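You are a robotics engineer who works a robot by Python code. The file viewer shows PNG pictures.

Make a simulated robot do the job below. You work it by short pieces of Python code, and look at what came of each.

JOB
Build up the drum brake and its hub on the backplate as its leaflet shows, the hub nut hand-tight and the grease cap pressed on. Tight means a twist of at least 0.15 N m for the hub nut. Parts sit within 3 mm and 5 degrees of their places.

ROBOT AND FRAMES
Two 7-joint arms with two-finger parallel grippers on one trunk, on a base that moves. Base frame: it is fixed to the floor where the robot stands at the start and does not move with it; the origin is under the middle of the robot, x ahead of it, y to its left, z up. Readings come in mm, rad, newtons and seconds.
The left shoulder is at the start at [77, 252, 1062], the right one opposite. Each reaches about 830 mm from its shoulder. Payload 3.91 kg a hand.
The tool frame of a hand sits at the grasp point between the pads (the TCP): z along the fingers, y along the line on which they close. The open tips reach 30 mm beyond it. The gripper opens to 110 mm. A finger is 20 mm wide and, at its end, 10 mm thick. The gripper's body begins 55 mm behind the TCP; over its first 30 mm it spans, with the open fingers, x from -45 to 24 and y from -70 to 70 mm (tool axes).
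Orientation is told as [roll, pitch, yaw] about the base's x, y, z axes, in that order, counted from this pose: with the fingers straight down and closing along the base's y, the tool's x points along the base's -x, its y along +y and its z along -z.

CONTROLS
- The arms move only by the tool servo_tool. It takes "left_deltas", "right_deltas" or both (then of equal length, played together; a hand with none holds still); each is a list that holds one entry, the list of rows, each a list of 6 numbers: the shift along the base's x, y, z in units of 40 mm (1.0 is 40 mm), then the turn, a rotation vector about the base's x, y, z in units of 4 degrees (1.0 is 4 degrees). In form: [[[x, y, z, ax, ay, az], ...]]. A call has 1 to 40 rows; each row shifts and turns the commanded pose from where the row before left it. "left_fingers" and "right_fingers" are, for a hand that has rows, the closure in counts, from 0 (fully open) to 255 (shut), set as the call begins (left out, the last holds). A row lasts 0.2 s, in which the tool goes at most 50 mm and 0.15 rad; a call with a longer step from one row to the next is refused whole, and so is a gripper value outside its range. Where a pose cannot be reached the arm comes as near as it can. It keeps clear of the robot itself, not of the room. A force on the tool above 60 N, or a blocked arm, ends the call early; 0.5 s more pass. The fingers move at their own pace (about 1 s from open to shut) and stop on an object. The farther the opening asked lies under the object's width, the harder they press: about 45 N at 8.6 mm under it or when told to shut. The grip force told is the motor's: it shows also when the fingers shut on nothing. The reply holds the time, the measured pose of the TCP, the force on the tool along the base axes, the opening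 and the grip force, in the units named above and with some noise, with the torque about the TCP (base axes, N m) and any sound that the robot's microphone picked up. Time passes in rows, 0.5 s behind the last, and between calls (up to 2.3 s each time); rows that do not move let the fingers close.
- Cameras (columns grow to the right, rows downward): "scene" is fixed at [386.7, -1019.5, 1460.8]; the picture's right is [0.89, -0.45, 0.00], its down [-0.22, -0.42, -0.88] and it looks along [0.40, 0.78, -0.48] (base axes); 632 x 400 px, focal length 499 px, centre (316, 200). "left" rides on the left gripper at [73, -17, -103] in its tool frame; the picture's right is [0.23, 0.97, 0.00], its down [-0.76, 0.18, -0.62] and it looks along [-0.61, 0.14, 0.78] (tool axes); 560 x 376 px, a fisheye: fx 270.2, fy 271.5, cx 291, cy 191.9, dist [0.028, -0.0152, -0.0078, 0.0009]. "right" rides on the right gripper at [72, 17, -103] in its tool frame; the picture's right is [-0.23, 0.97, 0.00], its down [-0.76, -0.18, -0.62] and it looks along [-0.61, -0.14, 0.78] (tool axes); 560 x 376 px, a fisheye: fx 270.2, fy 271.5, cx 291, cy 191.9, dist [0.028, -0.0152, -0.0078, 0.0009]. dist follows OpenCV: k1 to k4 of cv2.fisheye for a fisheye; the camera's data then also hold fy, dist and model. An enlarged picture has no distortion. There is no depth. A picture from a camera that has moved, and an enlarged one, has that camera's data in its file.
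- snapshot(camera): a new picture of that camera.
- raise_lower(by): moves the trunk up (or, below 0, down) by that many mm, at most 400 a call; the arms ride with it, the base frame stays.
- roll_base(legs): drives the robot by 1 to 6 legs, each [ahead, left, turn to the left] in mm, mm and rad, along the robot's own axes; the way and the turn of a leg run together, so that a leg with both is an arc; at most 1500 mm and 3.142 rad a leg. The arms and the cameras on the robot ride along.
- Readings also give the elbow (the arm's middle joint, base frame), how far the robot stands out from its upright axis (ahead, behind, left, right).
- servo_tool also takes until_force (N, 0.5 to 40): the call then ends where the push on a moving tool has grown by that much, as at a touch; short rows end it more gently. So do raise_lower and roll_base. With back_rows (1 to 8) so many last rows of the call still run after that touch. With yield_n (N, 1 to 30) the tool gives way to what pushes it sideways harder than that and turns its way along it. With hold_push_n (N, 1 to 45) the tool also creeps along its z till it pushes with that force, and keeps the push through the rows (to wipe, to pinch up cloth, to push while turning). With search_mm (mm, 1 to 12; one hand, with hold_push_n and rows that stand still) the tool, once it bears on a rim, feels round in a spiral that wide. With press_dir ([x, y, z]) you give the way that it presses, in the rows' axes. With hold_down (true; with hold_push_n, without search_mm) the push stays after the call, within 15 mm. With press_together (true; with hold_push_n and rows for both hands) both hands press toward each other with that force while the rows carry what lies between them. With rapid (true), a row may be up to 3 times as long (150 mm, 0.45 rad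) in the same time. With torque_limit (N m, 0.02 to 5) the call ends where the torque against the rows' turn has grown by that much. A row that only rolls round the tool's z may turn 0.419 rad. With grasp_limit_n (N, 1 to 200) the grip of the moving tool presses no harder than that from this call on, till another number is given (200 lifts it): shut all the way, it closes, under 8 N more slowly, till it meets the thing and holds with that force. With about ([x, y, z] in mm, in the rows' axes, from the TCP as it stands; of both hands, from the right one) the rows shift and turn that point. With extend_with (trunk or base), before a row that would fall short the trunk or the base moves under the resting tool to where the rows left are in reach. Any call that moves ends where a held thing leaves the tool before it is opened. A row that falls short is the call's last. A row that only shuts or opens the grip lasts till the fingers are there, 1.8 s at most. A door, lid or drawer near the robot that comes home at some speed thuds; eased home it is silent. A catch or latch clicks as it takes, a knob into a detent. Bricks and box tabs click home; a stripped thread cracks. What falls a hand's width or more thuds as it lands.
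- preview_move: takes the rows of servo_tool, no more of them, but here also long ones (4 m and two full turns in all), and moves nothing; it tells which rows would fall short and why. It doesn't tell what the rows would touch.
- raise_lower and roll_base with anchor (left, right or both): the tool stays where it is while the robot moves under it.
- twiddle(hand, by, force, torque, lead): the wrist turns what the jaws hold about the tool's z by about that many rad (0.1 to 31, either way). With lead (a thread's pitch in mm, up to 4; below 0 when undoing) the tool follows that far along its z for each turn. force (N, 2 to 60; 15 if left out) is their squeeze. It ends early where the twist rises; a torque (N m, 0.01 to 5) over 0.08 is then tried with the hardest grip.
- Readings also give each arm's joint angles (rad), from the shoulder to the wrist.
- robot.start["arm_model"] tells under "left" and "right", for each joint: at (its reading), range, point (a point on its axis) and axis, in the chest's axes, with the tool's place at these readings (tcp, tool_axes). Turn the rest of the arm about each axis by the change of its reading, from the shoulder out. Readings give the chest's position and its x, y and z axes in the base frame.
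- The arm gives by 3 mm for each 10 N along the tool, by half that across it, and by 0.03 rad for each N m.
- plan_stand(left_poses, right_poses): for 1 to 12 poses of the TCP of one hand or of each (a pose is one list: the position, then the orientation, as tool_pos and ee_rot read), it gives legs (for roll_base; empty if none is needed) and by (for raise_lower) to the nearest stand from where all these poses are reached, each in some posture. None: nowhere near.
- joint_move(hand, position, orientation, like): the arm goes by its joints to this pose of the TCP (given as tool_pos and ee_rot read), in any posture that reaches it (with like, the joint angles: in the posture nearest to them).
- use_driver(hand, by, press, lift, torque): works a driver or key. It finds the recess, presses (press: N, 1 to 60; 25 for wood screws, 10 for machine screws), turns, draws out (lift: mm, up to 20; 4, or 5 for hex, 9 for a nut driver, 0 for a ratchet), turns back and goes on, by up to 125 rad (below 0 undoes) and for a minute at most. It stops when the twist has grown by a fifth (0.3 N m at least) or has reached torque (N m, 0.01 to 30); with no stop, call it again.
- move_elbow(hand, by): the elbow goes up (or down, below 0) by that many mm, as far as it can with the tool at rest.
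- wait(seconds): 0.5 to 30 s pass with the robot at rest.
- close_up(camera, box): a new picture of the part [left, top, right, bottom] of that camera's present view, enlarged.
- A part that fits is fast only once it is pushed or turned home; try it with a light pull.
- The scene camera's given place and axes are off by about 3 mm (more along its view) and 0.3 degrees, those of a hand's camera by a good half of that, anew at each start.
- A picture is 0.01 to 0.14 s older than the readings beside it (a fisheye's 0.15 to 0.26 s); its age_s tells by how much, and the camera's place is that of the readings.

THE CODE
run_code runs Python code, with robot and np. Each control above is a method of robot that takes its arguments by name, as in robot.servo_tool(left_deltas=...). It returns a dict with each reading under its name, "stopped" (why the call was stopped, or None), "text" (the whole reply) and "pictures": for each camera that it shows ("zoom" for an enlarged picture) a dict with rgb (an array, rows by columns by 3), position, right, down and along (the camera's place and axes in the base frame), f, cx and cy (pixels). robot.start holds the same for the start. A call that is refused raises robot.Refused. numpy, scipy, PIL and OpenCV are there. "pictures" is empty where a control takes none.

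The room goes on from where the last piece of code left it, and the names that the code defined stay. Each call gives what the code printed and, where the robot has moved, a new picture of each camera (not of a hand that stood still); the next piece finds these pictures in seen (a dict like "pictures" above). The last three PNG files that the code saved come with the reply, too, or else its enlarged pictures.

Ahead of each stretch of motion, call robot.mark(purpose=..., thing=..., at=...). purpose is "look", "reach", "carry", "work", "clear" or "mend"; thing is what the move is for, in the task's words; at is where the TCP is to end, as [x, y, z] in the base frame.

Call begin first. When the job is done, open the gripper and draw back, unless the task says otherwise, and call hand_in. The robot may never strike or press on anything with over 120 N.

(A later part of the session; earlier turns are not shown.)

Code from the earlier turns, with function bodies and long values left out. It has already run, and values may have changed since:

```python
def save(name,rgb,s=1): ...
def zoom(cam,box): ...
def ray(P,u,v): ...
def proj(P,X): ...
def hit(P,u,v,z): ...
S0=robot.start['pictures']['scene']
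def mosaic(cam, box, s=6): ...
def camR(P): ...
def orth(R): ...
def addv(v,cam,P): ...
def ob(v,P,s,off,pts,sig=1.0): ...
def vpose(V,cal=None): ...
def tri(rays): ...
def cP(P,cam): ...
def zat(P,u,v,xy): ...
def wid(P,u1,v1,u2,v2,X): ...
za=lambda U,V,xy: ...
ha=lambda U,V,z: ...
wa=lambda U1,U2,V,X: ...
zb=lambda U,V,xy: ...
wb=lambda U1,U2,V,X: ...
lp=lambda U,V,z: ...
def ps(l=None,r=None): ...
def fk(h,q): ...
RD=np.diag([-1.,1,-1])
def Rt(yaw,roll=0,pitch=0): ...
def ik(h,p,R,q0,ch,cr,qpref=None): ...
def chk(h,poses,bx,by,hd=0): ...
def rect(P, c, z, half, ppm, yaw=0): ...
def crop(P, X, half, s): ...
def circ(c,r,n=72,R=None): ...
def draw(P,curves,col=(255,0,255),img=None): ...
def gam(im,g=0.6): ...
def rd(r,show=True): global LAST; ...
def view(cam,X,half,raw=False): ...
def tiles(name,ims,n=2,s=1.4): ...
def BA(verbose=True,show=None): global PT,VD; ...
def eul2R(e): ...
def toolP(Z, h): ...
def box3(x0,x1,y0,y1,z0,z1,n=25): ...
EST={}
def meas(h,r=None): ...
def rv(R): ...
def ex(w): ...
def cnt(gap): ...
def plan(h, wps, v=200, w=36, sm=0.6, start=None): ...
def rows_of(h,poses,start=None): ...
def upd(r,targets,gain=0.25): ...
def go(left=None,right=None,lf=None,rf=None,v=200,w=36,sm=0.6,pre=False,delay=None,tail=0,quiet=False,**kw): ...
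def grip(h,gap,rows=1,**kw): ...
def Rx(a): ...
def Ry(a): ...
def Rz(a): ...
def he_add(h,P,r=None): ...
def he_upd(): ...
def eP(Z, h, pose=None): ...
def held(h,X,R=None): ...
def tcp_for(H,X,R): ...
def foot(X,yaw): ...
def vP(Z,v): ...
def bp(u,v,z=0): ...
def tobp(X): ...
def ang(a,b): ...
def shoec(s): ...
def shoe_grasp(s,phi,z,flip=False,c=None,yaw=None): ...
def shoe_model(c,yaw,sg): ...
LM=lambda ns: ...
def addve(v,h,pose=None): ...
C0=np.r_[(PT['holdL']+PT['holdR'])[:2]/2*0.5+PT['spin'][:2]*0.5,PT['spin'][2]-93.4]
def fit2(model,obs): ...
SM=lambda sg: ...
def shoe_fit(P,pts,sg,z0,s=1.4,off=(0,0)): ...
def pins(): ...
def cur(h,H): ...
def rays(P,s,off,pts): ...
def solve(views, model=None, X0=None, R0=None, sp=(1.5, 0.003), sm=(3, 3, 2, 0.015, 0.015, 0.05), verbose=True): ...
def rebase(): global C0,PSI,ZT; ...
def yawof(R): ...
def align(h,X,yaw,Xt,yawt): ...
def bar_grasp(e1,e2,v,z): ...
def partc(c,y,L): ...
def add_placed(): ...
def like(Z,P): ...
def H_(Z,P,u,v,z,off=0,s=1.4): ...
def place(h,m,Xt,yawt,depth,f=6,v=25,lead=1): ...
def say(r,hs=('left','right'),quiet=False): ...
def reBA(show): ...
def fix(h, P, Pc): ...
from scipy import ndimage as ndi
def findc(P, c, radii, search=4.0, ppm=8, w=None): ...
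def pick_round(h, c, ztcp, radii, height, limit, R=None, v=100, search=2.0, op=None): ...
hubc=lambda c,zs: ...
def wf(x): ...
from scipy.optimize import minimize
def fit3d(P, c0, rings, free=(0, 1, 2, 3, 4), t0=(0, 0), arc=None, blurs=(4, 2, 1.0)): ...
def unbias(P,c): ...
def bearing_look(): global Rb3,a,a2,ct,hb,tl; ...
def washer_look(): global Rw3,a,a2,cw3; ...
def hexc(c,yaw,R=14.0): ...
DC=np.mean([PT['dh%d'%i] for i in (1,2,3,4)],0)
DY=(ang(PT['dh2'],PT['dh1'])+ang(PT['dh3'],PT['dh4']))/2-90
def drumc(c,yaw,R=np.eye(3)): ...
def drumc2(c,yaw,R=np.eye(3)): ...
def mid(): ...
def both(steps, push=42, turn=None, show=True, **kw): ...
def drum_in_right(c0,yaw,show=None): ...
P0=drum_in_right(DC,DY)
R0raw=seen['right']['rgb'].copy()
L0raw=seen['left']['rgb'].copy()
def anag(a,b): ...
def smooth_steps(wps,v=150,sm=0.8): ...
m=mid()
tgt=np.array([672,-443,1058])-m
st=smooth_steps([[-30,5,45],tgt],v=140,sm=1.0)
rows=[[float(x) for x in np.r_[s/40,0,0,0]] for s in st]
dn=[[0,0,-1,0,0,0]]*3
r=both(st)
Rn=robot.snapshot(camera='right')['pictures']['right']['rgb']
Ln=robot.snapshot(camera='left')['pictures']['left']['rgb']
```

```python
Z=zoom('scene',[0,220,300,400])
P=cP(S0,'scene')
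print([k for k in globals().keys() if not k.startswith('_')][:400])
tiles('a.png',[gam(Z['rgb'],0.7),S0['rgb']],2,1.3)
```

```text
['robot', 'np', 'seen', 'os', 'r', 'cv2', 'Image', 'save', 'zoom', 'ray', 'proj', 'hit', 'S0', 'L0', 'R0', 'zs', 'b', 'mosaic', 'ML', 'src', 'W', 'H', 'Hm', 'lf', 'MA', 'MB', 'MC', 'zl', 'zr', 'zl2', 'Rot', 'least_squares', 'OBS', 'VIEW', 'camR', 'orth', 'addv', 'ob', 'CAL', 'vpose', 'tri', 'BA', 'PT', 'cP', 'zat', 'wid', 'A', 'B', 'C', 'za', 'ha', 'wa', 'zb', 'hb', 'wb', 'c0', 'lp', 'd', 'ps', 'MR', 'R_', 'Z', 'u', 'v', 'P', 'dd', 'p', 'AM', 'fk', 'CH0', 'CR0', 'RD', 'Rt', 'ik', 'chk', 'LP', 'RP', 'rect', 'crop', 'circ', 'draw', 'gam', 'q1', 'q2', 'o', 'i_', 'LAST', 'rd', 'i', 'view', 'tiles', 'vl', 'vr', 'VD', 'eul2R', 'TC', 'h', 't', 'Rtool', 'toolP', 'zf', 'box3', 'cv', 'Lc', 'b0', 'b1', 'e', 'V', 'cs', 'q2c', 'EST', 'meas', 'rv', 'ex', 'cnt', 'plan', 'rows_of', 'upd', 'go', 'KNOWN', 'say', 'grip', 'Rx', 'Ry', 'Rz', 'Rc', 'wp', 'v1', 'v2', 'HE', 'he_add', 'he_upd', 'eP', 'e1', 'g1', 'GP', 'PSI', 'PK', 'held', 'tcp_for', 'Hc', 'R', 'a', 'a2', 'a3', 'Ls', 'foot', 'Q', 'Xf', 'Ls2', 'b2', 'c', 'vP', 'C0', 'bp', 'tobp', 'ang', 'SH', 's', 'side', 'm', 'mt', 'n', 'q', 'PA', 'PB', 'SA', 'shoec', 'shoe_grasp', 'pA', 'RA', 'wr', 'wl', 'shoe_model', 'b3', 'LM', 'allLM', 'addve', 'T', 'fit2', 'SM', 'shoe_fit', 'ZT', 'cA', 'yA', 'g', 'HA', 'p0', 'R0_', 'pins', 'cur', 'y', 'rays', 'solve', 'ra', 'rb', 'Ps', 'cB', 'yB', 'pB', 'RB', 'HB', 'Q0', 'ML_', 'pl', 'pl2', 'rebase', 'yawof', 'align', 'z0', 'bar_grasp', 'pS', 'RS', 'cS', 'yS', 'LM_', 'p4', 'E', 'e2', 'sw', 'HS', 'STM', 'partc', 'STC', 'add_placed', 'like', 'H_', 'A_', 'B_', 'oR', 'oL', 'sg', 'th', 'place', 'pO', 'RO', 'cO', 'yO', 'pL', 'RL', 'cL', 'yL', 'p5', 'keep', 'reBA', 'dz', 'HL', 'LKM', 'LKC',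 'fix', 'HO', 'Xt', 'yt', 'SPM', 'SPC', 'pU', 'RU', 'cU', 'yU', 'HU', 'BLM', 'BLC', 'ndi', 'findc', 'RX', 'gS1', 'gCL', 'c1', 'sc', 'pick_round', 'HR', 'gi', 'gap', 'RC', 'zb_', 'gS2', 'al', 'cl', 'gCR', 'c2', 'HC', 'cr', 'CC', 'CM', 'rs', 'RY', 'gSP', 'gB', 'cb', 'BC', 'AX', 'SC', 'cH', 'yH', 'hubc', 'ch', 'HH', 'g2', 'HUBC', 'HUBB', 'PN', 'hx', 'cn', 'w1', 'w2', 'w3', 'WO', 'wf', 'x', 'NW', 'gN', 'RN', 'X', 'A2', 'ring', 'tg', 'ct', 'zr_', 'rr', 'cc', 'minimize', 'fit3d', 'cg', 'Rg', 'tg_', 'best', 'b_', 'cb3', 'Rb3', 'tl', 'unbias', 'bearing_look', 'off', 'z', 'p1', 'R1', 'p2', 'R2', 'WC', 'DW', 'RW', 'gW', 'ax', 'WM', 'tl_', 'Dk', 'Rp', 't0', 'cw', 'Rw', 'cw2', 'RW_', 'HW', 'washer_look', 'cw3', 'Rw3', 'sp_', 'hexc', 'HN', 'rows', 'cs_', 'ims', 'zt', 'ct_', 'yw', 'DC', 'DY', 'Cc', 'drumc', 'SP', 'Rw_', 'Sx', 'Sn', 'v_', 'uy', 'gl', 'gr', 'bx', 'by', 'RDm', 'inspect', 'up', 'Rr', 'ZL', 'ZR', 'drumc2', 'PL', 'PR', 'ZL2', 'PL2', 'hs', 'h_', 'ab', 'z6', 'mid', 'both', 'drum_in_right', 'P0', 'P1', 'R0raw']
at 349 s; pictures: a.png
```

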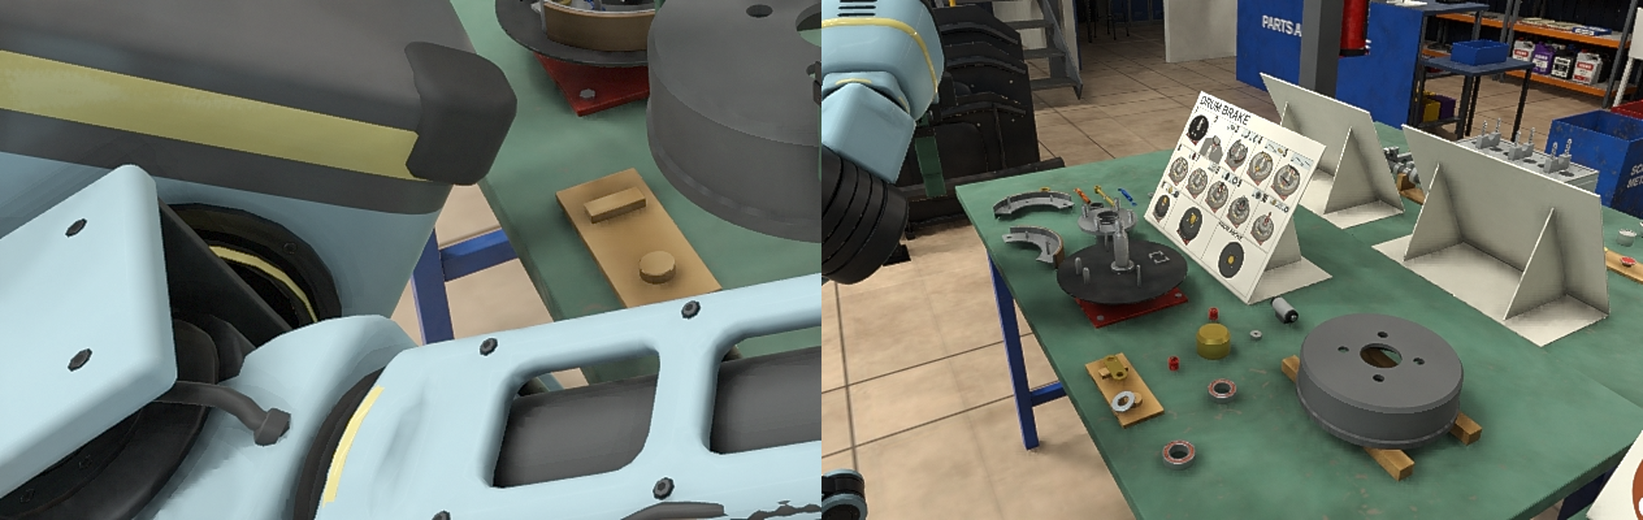

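```python
m=mid(); d=np.array([C0[0],C0[1]])-m[:2]; hd=0.012
leg=[float(d[0]*np.cos(hd)+d[1]*np.sin(hd)),float(-d[0]*np.sin(hd)+d[1]*np.cos(hd)),0.0]; print(leg)
r=robot.roll_base(legs=[leg]); rd(r,False)
for h in ('left','right'): EST[h]=meas(h)
print(r['text']); print(mid())
Rn=robot.snapshot(camera='right')['pictures']['right']['rgb']; Ln=robot.snapshot(camera='left')['pictures']['left']['rgb']
tiles('a.png',[anag(R0raw,Rn),anag(L0raw,Ln)],2,1.4)
```

```text
[5.156408690421699, 397.11928831215556, 0.0]
clock: 363.0
left_tool_pos: [660.7, 56.5, 1061.7]
left_ee_rot: [-0.002, 0.014, -1.491]
left_contact_force: [-2.4, 43.1, -16.5]
left_wrist_torque: [-0.15, 0.04, -0.01]
left_finger_gap: 110.1
left_gripper_force: 2.0
left_joint angles: [2.241, 0.351, -1.234, 1.881, 1.829, -1.906, 0.084]
left_elbow: [629.3, 341.3, 1149.6]
right_tool_pos: [676.9, -150.2, 1059.5]
right_ee_rot: [-0.008, -0.013, -1.495]
right_contact_force: [2.2, -42.0, -16.9]
right_wrist_torque: [0.17, -0.01, 0.33]
right_finger_gap: 110.1
right_gripper_force: 1.8
right_joint angles: [2.494, 0.691, -1.539, 1.995, -1.171, 1.712, -0.29]
right_elbow: [585.2, -439.5, 1196.0]
trunk travel left (down, up): [-357.0, 157.0]
robot x, y, heading: [248.3, -6.6, 0.02]
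stands out: [495.0, 303.0, 407.0, 503.0]
chest position: [305.7, -3.1, 1103.2]
chest axes: [[0.8628, 0.0173, -0.5052], [-0.0207, 0.9998, -0.0012], [0.5051, 0.0115, 0.863]]
[ 668.8   -46.85 1060.6 ]
at 363 s; pictures: scene, right, left, a.png
```

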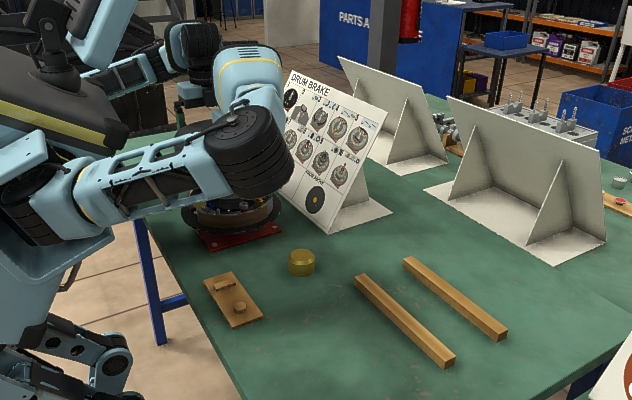

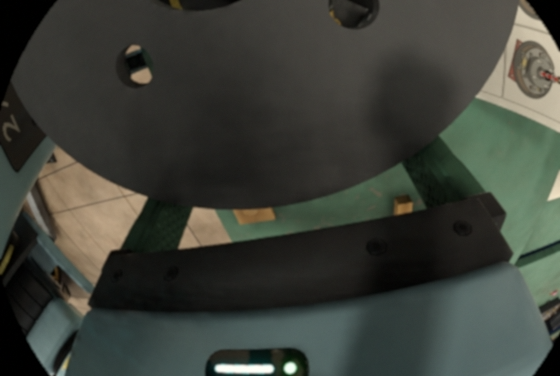

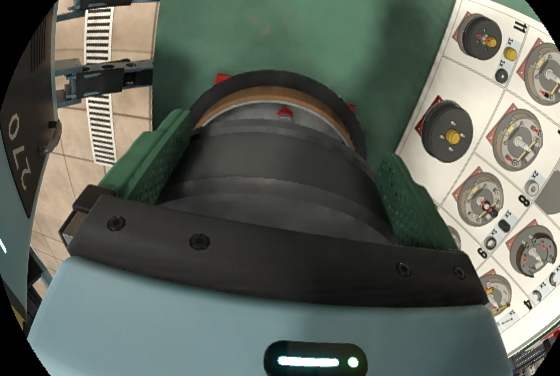

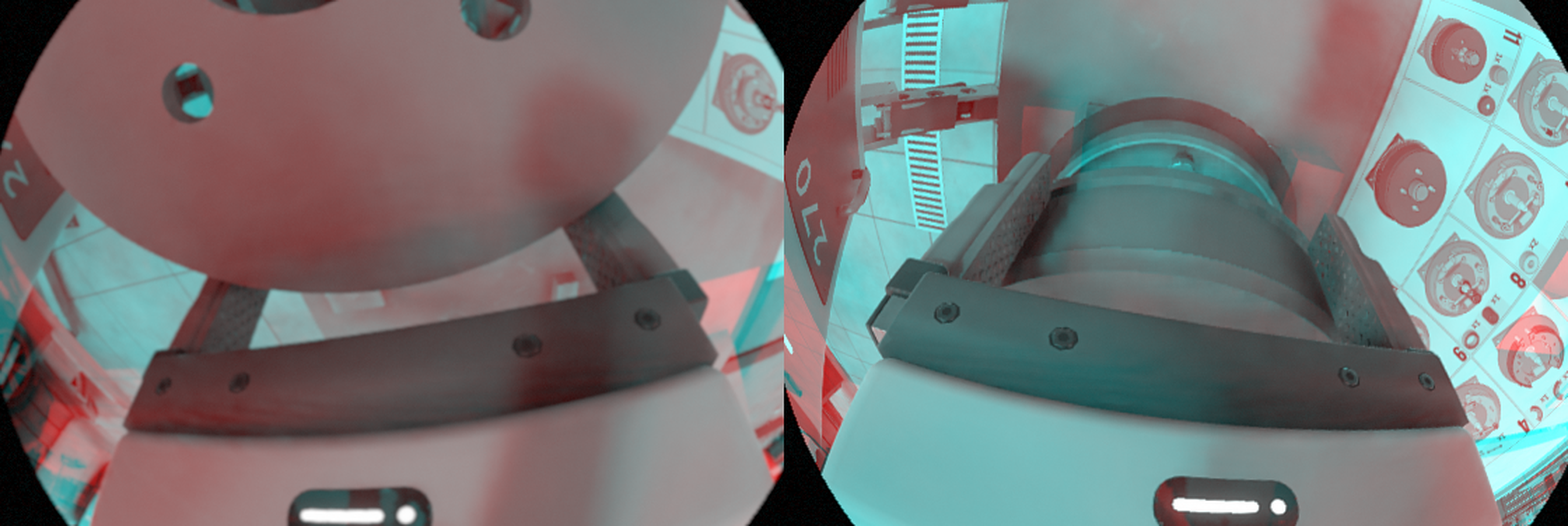

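```python
def avgpose(n=6):
    out={}
    rs=[robot.snapshot(camera='scene') for _ in range(n)]
    if 'left_tool_pos' not in rs[0]: return None
    for h in ('left','right'):
        ps=[meas(h,x) for x in rs]; out[h]=(np.mean([p for p,_ in ps],0),orth(np.mean([R for _,R in ps],0)))
    return out
o=avgpose(); print(o)
print(robot.snapshot(camera='left').keys())
def dcen(): return mid()+[0,0,18.3]
ZL=view('left',C0+[-5,95,45],85); PL=eP(ZL,'left')
ZR=view('right',dcen()+[0,-30,0],60); PR=eP(ZR,'right')
studs=[circ(bp(sx*35.36,sy*35.36-0.9,84.1),5,16) for sx in (1,-1) for sy in (1,-1)]
plate=[circ(C0,114,160),circ(C0+[0,0,32],99,160)]
tiles('a.png',[draw(PL,plate,(0,255,0),draw(PL,drumc2(dcen(),4.3),img=gam(PL['rgb'],0.6))),draw(PR,studs+[circ(C0+[0,0,93.4],9,20)],(0,255,0),draw(PR,drumc2(dcen(),4.3),img=gam(PR['rgb'],0.6)))],2,1.5)
```

```text
None
dict_keys(['stopped', 'text', 'taken', 'pictures'])
Traceback (most recent call last):
  File "code125", line 13, in <module>
    studs=[circ(bp(sx*35.36,sy*35.36-0.9,84.1),5,16) for sx in (1,-1) for sy in (1,-1)]
                ~~^^^^^^^^^^^^^^^^^^^^^^^^^^^^
  File "code25", line 7, in bp
    def bp(u,v,z=0): return C0+Rz(PSI)@[u,v,z]
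                               ~~^^^^^
  File "code18", line 62, in Rz
    def Rz(a): return ex([0,0,d(a)])
                              ~^^^
TypeError: 'numpy.ndarray' object is not callable
at 363 s; pictures: 599_zoom.png, 601_zoom.png
```

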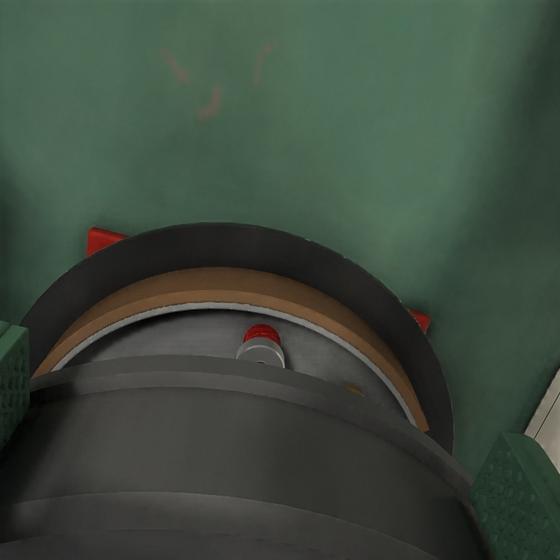

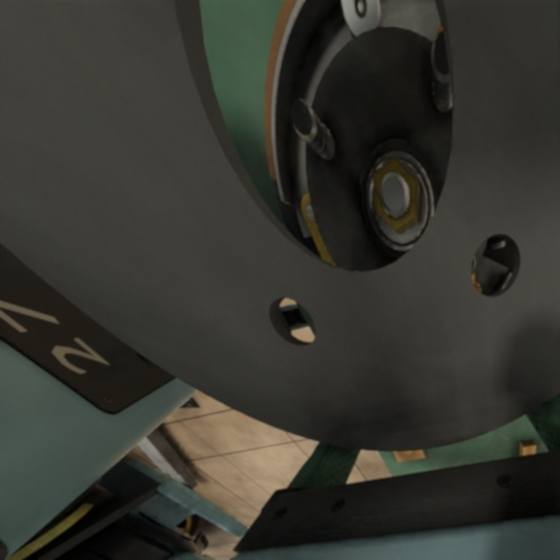

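```python
d=np.radians
studs=[circ(bp(sx*35.36,sy*35.36-0.9,84.1),5,16) for sx in (1,-1) for sy in (1,-1)]
plate=[circ(C0,114,160),circ(C0+[0,0,32],99,160)]
tiles('a.png',[draw(PL,plate,(0,255,0),draw(PL,drumc2(dcen(),4.3),img=gam(PL['rgb'],0.6))),draw(PR,studs+[circ(C0+[0,0,93.4],9,20)],(0,255,0),draw(PR,drumc2(dcen(),4.3),img=gam(PR['rgb'],0.6)))],2,1.5)
```

```text
at 363 s; pictures: a.png
```

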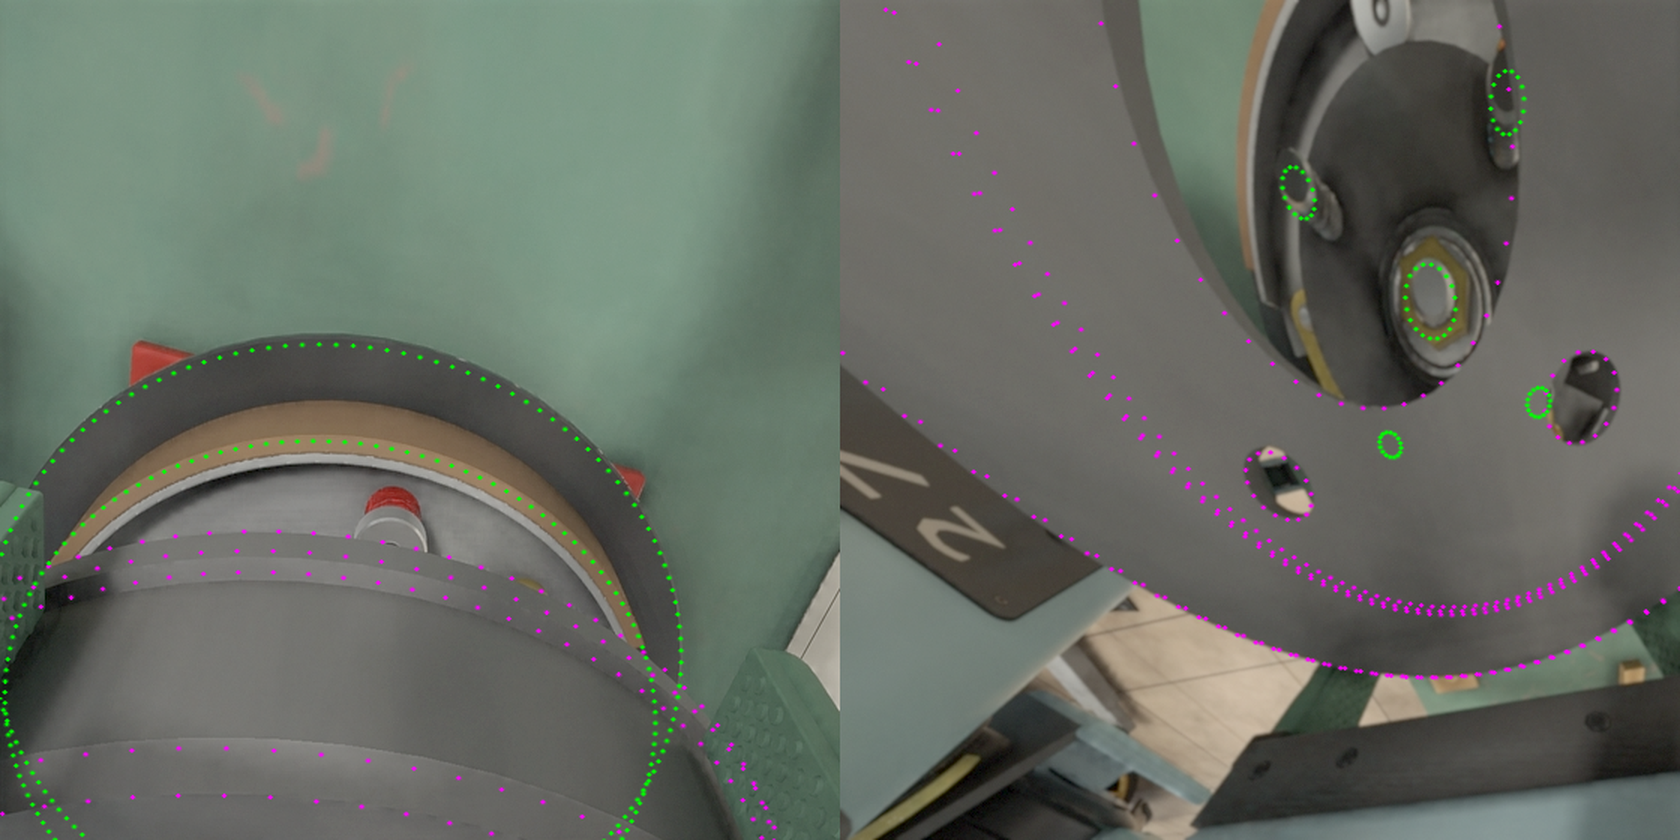

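```python
st=smooth_steps([[1.0,1.5,985.5-mid()[2]]],v=70,sm=0.8)
n=len(st); st=[np.r_[s,0,0,-0.5/n] for s in st]
r=both(st+[np.zeros(6)]*2)
ZL=view('left',C0+[-5,100,30],70); PL=eP(ZL,'left')
ZR=view('right',dcen()+[0,-22,0],52); PR=eP(ZR,'right')
tiles('a.png',[draw(PL,plate,(0,255,0),draw(PL,drumc2(dcen(),3.8),img=gam(PL['rgb'],0.6))),draw(PR,studs+[circ(C0+[0,0,93.4],9,20)],(0,255,0),draw(PR,drumc2(dcen(),3.8),img=gam(PR['rgb'],0.6)))],2,1.5)
```

```text
l pos [661.7  56.8 987.7] est [661.7  56.8 987.7] rpy [ -0.2   1.1 -85.8] F [-1.3, 41.1, -16.3] T [-0.13, -0.04, 0.07] gap 110.1 1.4
r pos [ 676.  -151.   984.5] est [ 676.  -151.   984.5] rpy [ -0.6  -0.6 -86.1] F [2.0, -41.1, -17.0] T [0.21, 0.05, 0.23] gap 110.1 0.9
 mid [668.8 -47.1 986.1] dist 208.3 Fsum [  0.7   0.  -33.3] [-1.67, 42.48, -16.3] [1.57, -42.62, -16.97]
at 366 s; pictures: scene, right, left, a.png
```

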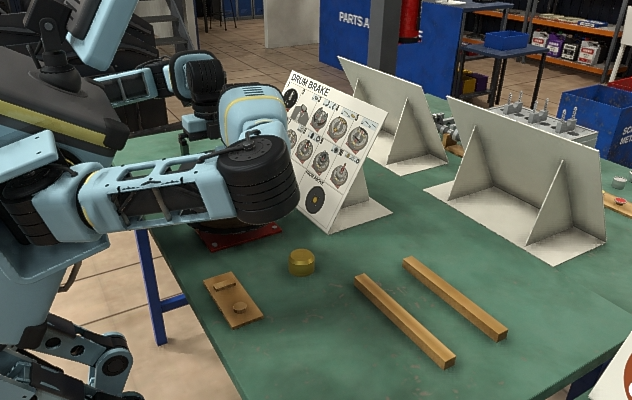

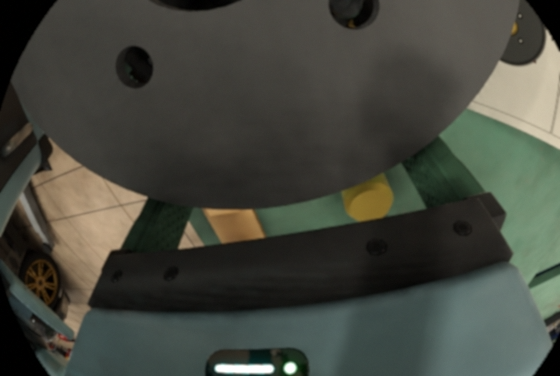

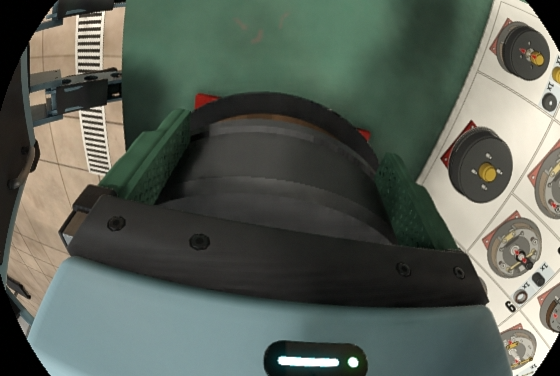

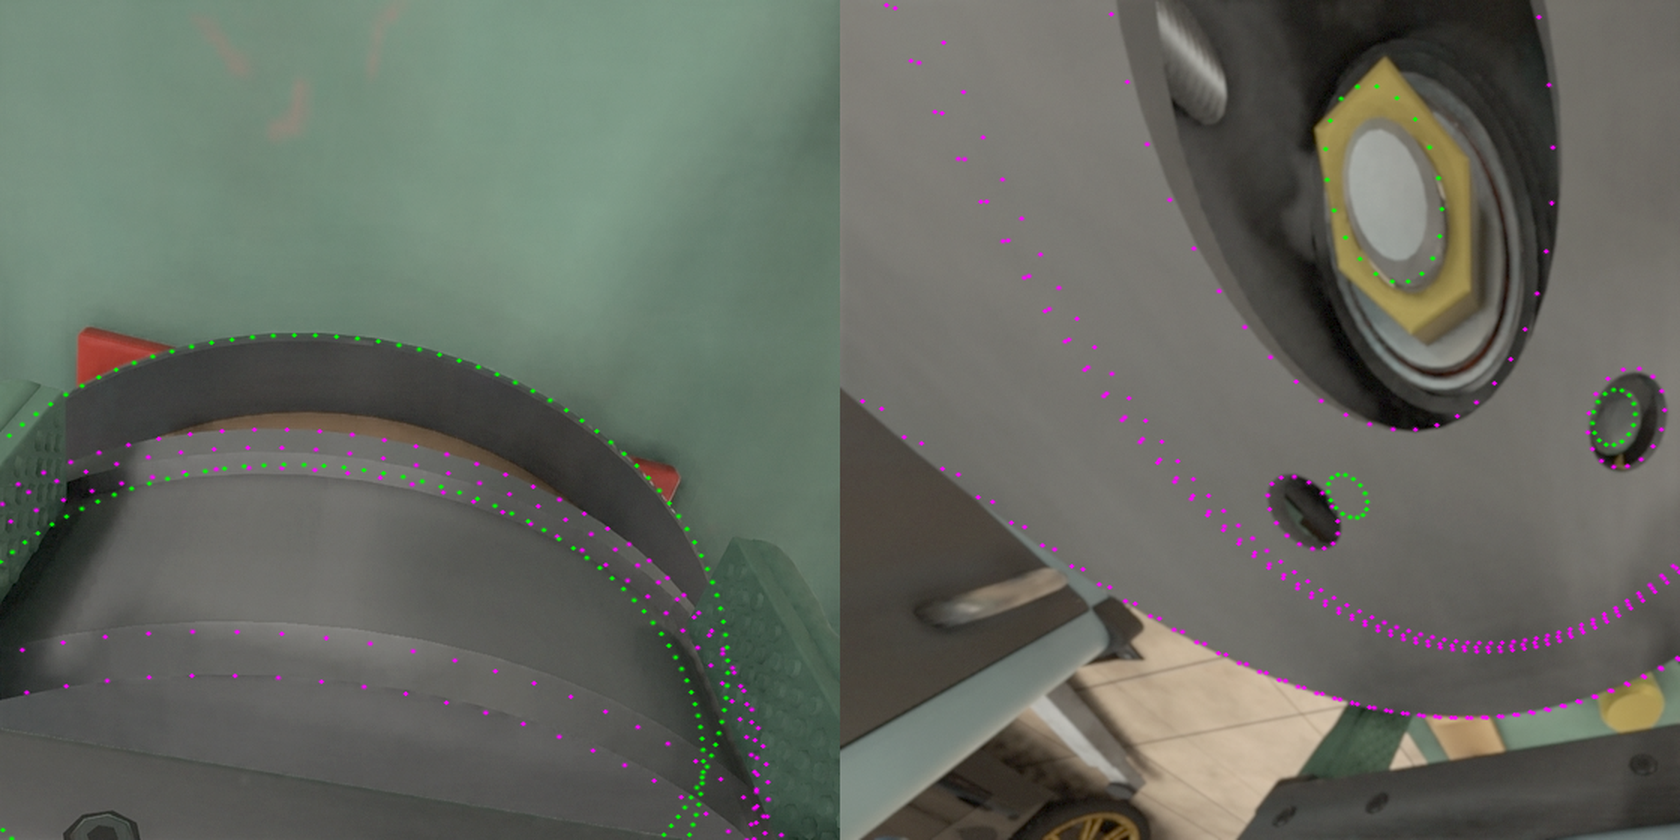

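```python
def fitcurves(Ps,curves,X0,R0,free=(0,1,2,3,4,5),blurs=(3,1.5,1.0),g=0.6):
    # curves: per picture a list of (points, normals) in the model frame
    x0=np.zeros(6); free=list(free)
    for b in blurs:
        G=[]
        for P in Ps:
            im=ndi.gaussian_filter(gam(P['rgb'],g).astype(np.float32),(b,b,0)); G.append(np.gradient(im,axis=(0,1)))
        def sc(z):
            x=x0.copy();x[free]+=z;R=ex(np.radians(x[3:]))@R0;tot=0
            for P,(gy,gx),cs in zip(Ps,G,curves):
                for pts,nr in cs:
                    q=proj(P,X0+x[:3]+pts@R.T)-.5; tq=np.gradient(q,axis=0); n=np.stack([tq[:,1],-tq[:,0]],1); n/=np.linalg.norm(n,axis=1)[:,None]; gg=0
                    for k in range(3): gg=gg+(ndi.map_coordinates(gx[...,k],[q[:,1],q[:,0]],order=1)*n[:,0]+ndi.map_coordinates(gy[...,k],[q[:,1],q[:,0]],order=1)*n[:,1])**2
                    tot+=(gg**.25).mean()*nr
            return -tot
        for _ in range(2):
            s=minimize(sc,np.zeros(len(free)),method='Nelder-Mead',options=dict(initial_simplex=np.vstack([np.zeros(len(free)),np.diag(np.array([.4,.4,.5,.4,.4,.4])[free])]),xatol=.005,fatol=1e-5,maxfev=1500))
            x0[free]+=s.x
    return X0+x0[:3],ex(np.radians(x0[3:]))@R0,x0
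def arc(c,r,a0=0,a1=360,n=60):
    t=np.radians(np.linspace(a0,a1,n)); return np.array(c,float)+np.stack([r*np.cos(t),r*np.sin(t),0*t],1)
def drum_hub(ZR,ZL=None,show=True):
    PR=eP(ZR,'right')
    cv=[(arc([0,0,0],27.7,175,375),1),(arc([0,0,0],104,215,285),1),(arc([35.36,-35.36,0],7.2),.7),(arc([-35.36,-35.36,0],7.2),.7)]
    X,R,x=fitcurves([PR],[cv],dcen(),Rz(3.8),free=(0,1,2,5))
    print('drum',X.round(2),x.round(2),'yaw',yawof(R) if False else 3.8+x[5])
    return PR,X,R
PR,Xd,Rd=drum_hub(ZR)
X6,R6,x6=fitcurves([PR],[[(arc([0,0,0],27.7,175,375),1),(arc([0,0,0],104,215,285),1),(arc([35.36,-35.36,0],7.2),.7),(arc([-35.36,-35.36,0],7.2),.7)]],Xd,Rd); print('6dof',X6,x6)
for rr_ in (5.8,6.1,6.4):
    Xs,_,xs=fitcurves([PR],[[(arc([0,0,0],rr_),1)]],C0+[0,0,93.4],np.eye(3),free=(0,1,2)); print(rr_,Xs,xs)
Xs,_,xs=fitcurves([PR],[[(arc([0,0,0],6.1),1)]],C0+[0,0,93.4],np.eye(3),free=(0,1)); print('spindle',Xs,'drum-spindle',Xd-Xs)
ZS=view('right',Xd+Rz(3.8)@[35.36,-35.36,0],14); PS=eP(ZS,'right')
ZN=view('right',Xd+[0,-5,-12],30); PN_=eP(ZN,'right')
tiles('a.png',[draw(PS,studs,(0,255,0),draw(PS,drumc2(Xd,yawof(Rd@RD) if False else 3.8),img=gam(PS['rgb'],0.5))),draw(PN_,[circ(Xs,6.1,30),circ(Xs+[0,0,68.2-93.4],23.8,60)],(0,255,0),draw(PN_,drumc2(Xd,3.8),img=gam(PN_['rgb'],0.5)))],2,1.5)
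```

```text
drum [ 669.79  -47.44 1004.48] [ 0.94 -0.34  0.08  0.    0.   -0.74] yaw 3.058865609919716
6dof [ 669.89  -47.43 1004.53] [0.1  0.01 0.05 0.39 0.79 0.01]
5.8 [671.22 -47.55 998.13] [ 1.18 -2.    4.08  0.    0.    0.  ]
6.1 [670.25 -45.93 993.6 ] [ 0.21 -0.39 -0.44  0.    0.    0.  ]
6.4 [669.28 -44.31 989.08] [-0.76  1.23 -4.96  0.    0.    0.  ]
spindle [670.33 -46.1  994.05] drum-spindle [-0.53 -1.34 10.43]
at 366 s; pictures: a.png
```

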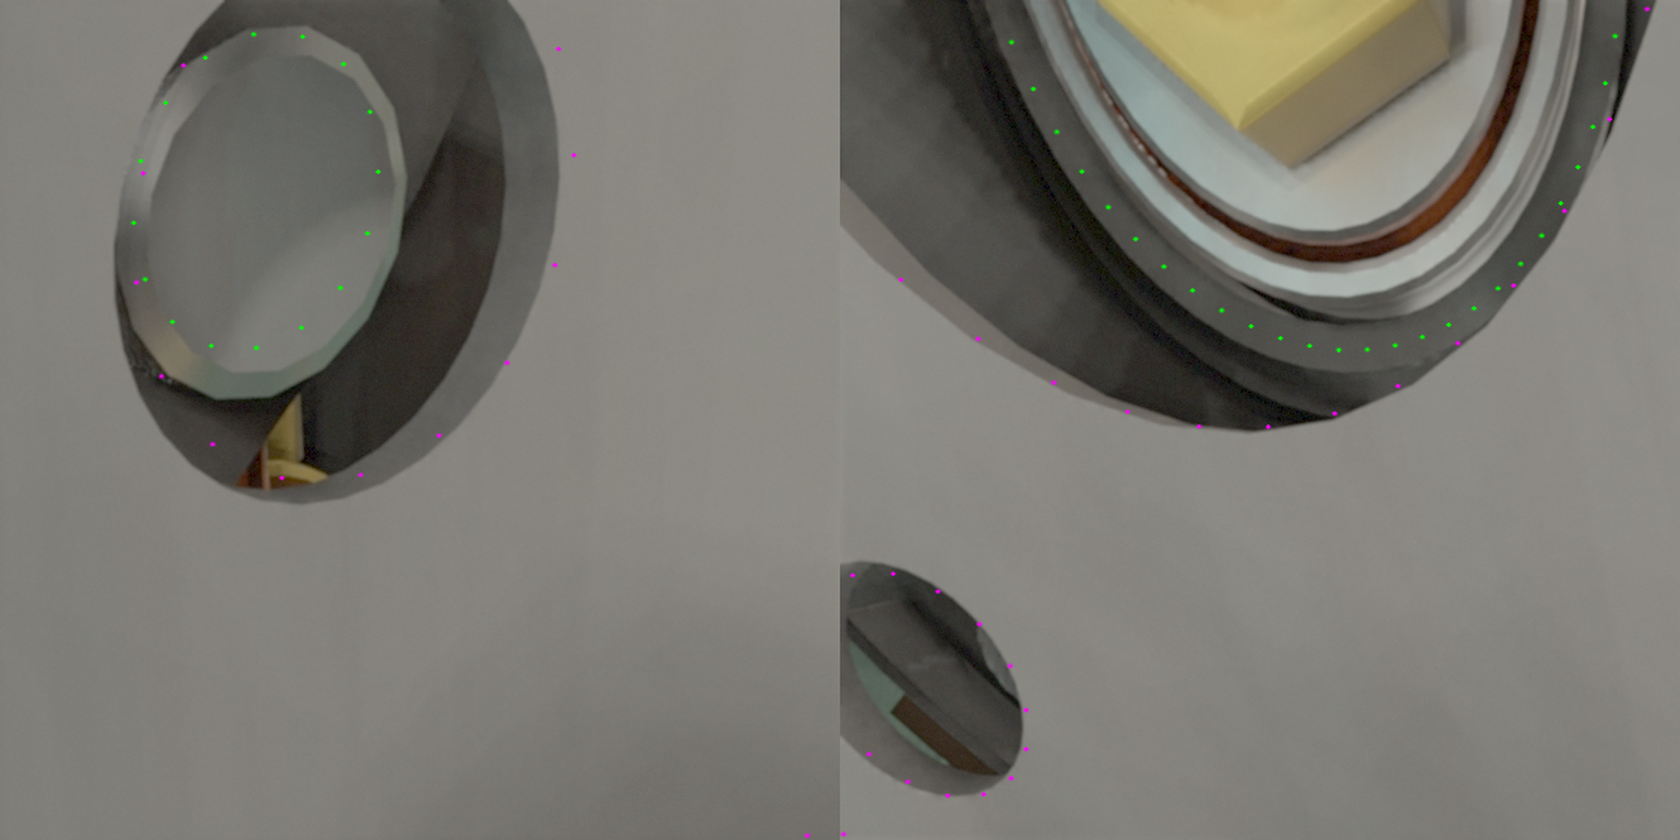

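```python
DCV=[(arc([0,0,0],27.7,175,375),1),(arc([0,0,0],104,215,285),1),(arc([35.36,-35.36,0],7.2),.7),(arc([-35.36,-35.36,0],7.2),.7)]
X0_,R0__,x0_=fitcurves([P0],[DCV],DC,Rz(DY)); print('level ref',X0_,x0_)
# stud against hole
hc=Xd+Rd@[35.36,-35.36,0]
Xh,_,_=fitcurves([PR],[[(arc([0,0,0],7.2),1)]],hc,np.eye(3),free=(0,1))
s0=bp(35.36,-36.26,84.1)
Xt_,_,_=fitcurves([PS],[[(arc([0,0,0],4.85,90,380),1)]],s0+[0.2,-0.4,0],np.eye(3),free=(0,1),blurs=(5,3))
Xh2,_,_=fitcurves([PS],[[(arc([0,0,0],7.2,130,420),1)]],Xh,np.eye(3),free=(0,1),blurs=(5,3))
print('hole',Xh,Xh2,'stud',Xt_,'hole-stud',Xh2-Xt_,'stud-spindle',Xt_-Xs, np.degrees(np.arctan2(*(Xt_-Xs)[[1,0]])),np.linalg.norm((Xt_-Xs)[:2]))
# left: rim against plate
Xp,_,_=fitcurves([PL],[[(arc([0,0,0],114.5,20,125),1)]],C0,np.eye(3),free=(0,1))
Xl,Rl,xl=fitcurves([PL],[[(arc([0,0,-62.5],111,45,120),1),(arc([0,0,0],104,55,110),1)]],dcen(),np.eye(3),free=(0,1))
print('plate',Xp,'drum(left)',Xl,'diff',Xl-Xp)
tiles('a.png',[draw(PL,[circ(Xp,114.5,160)],(0,255,0),draw(PL,drumc2(Xl,3.8),img=gam(PL['rgb'],0.6))),draw(PS,[circ(Xt_,4.85,20)],(0,255,0),draw(PS,[circ(Xh2,7.2,30)],img=gam(PS['rgb'],0.5)))],2,1.5)
```

```text
level ref [ 890.48 -482.52  933.7 ] [ 0.79  0.67  1.27  0.41  0.1  -0.67]
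hole [ 706.89  -80.76 1004.48] [ 706.88  -80.97 1004.48] stud [709.01 -80.65 984.75] hole-stud [-2.13 -0.31 19.73] stud-spindle [ 38.68 -34.56  -9.3 ] -41.7756269457691 51.87018876943071
plate [669.39 -45.73 900.65] drum(left) [ 668.87  -46.85 1004.4 ] diff [ -0.52  -1.12 103.75]
at 366 s; pictures: a.png
```

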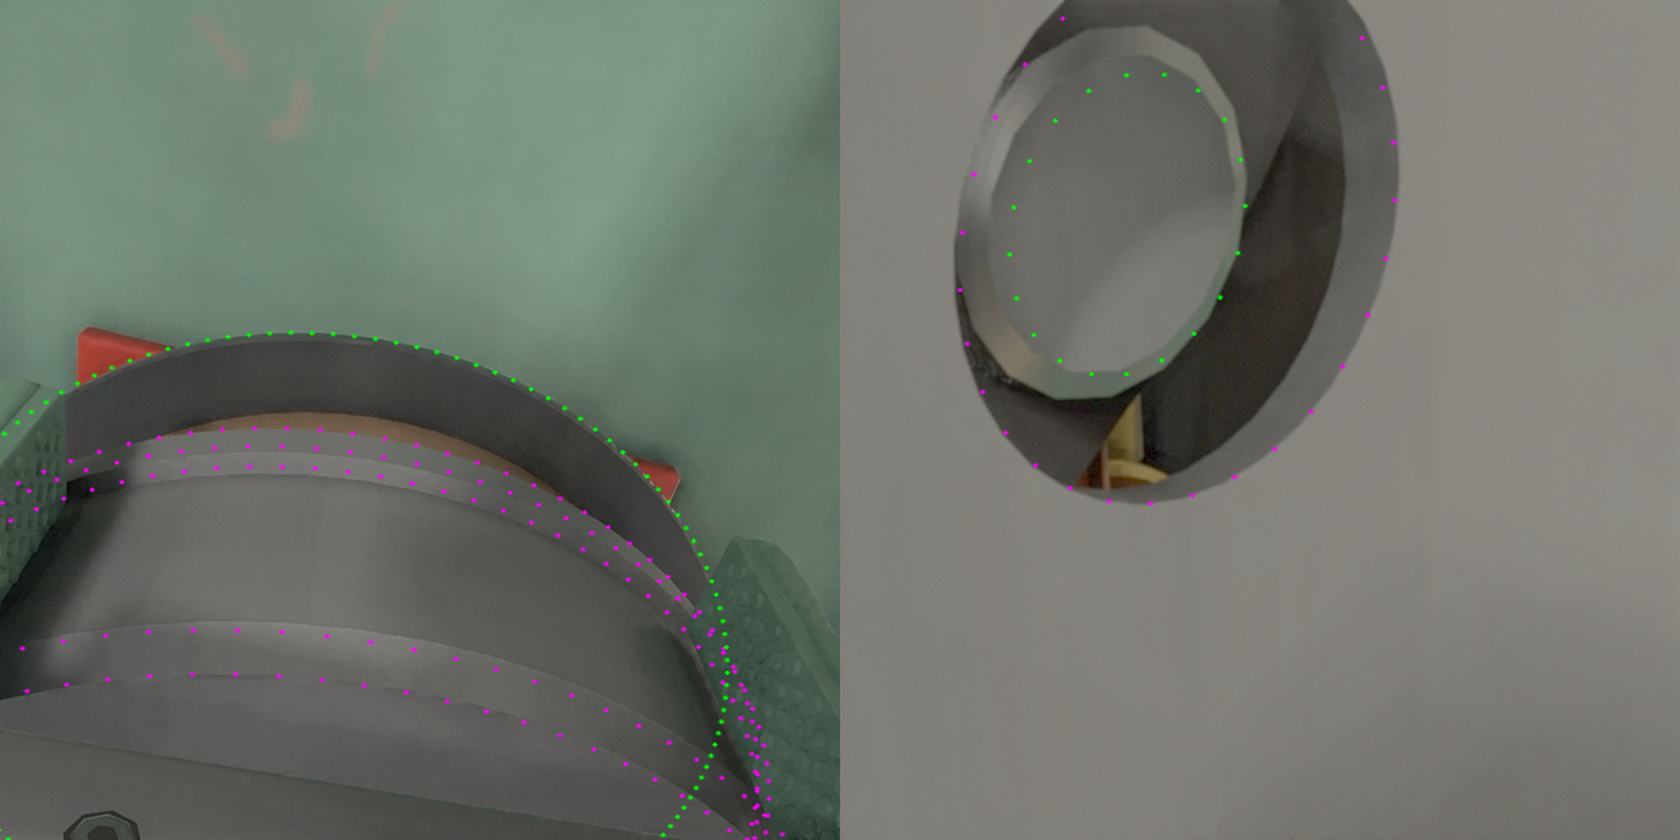

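```python
st=[[0.5,0.5,-0.5,-0.1,-0.25,0],[0.5,0.5,-1.5,-0.1,-0.25,0],[0,0,-2.5],[0,0,-3],[0,0,-3],[0,0,-3],[0,0,-3],[0,0,-2.5],[0,0,-1],[0,0,0],[0,0,0]]
r=both(st)
ZL=view('left',C0+[-5,100,30],70); PL=eP(ZL,'left')
ZR=view('right',dcen()+[0,-22,0],52); PR=eP(ZR,'right')
tiles('a.png',[gam(PL['rgb'],0.6),gam(PR['rgb'],0.6)],2,1.5)
```

```text
l pos [663.   59.  966.2] est [663.   59.  966.2] rpy [  0.2   0.9 -85.8] F [-1.9, 41.5, -17.6] T [-0.15, 0.02, 0.07] gap 110.1 2.1
r pos [ 676.8 -149.   964.7] est [ 676.8 -149.   964.7] rpy [ -0.2  -0.9 -86.1] F [1.6, -42.0, -16.8] T [0.23, 0.0, 0.29] gap 110.1 2.0
 mid [669.9 -45.  965.4] dist 208.5 Fsum [ -0.3  -0.5 -34.4] [-0.89, 41.5, -16.35] [1.47, -41.69, -16.59]
at 368 s; pictures: scene, right, left, a.png
```

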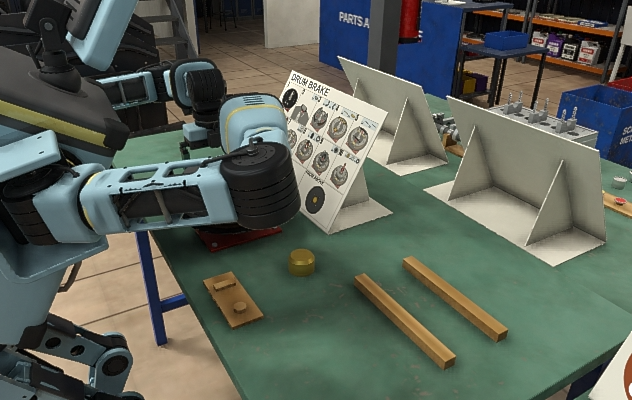

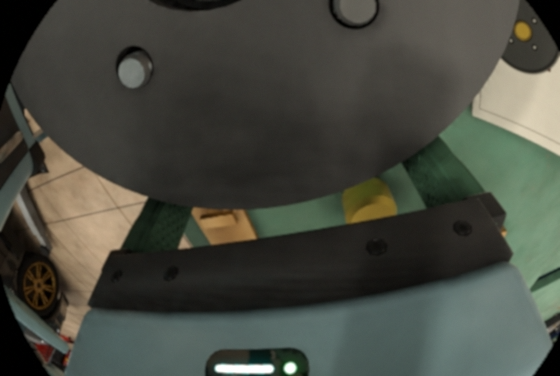

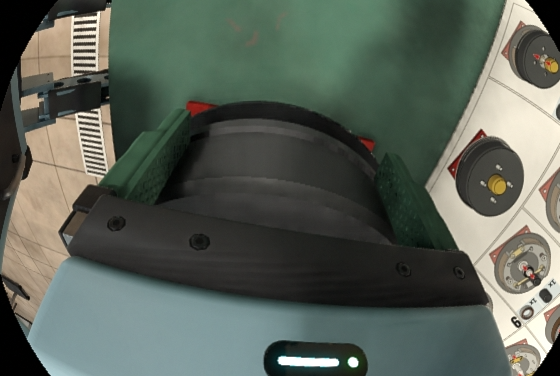

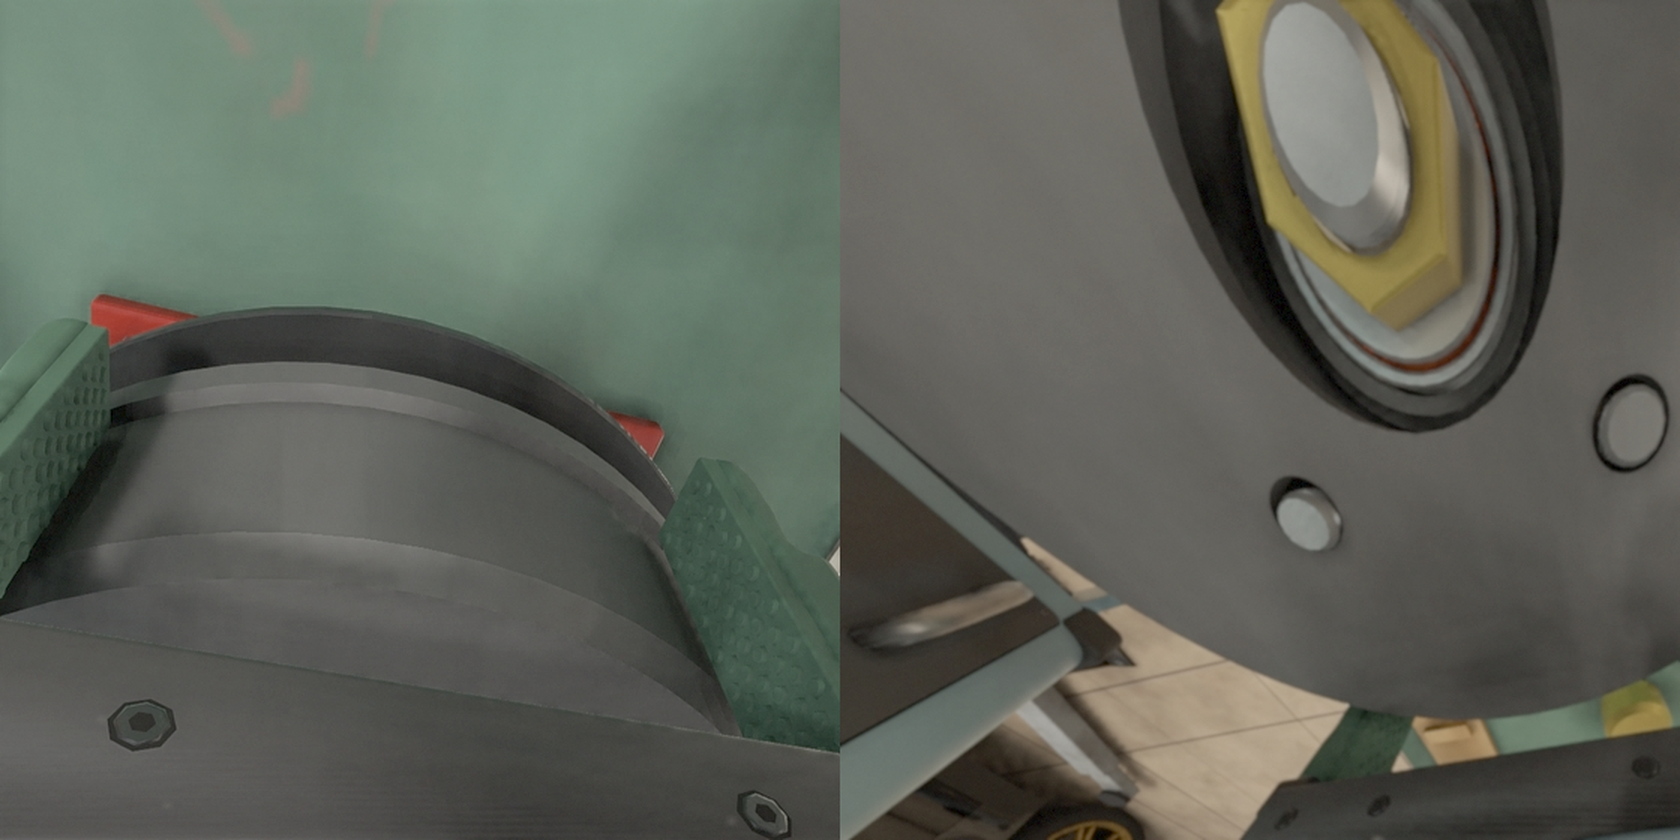

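```python
st=[[0,-0.2,-1.5,0,0,0.15],[0,-0.2,-3,0,0,0.15],[0,0,-4],[0,0,-4],[0,0,-3.5],[0,0,-3],[0,0,-3],[0,0,-2.5],[0,0,-2],[0,0,-1.5],[0,0,0],[0,0,0]]
r=both(st)
ZL=view('left',C0+[-5,100,20],70); PL=eP(ZL,'left')
ZR=view('right',dcen()+[0,-22,0],52); PR=eP(ZR,'right')
tiles('a.png',[gam(PL['rgb'],0.6),gam(PR['rgb'],0.6)],2,1.5)
```

```text
l pos [663.   58.3 949.7] est [663.   58.3 949.7] rpy [  0.7   0.3 -85.6] F [1.1, 42.4, 10.9] T [-0.07, 0.0, -0.18] gap 110.1 1.9
r pos [ 677.4 -149.2  948. ] est [ 677.4 -149.2  948. ] rpy [  0.3  -0.7 -85.9] F [3.4, -43.3, 7.4] T [0.4, 0.06, 0.42] gap 110.1 2.0
 mid [670.2 -45.4 948.8] dist 208.0 Fsum [ 4.5 -0.9 18.3] [1.17, 42.55, 10.8] [4.94, -43.18, 6.46]
at 371 s; pictures: scene, right, left, a.png
```

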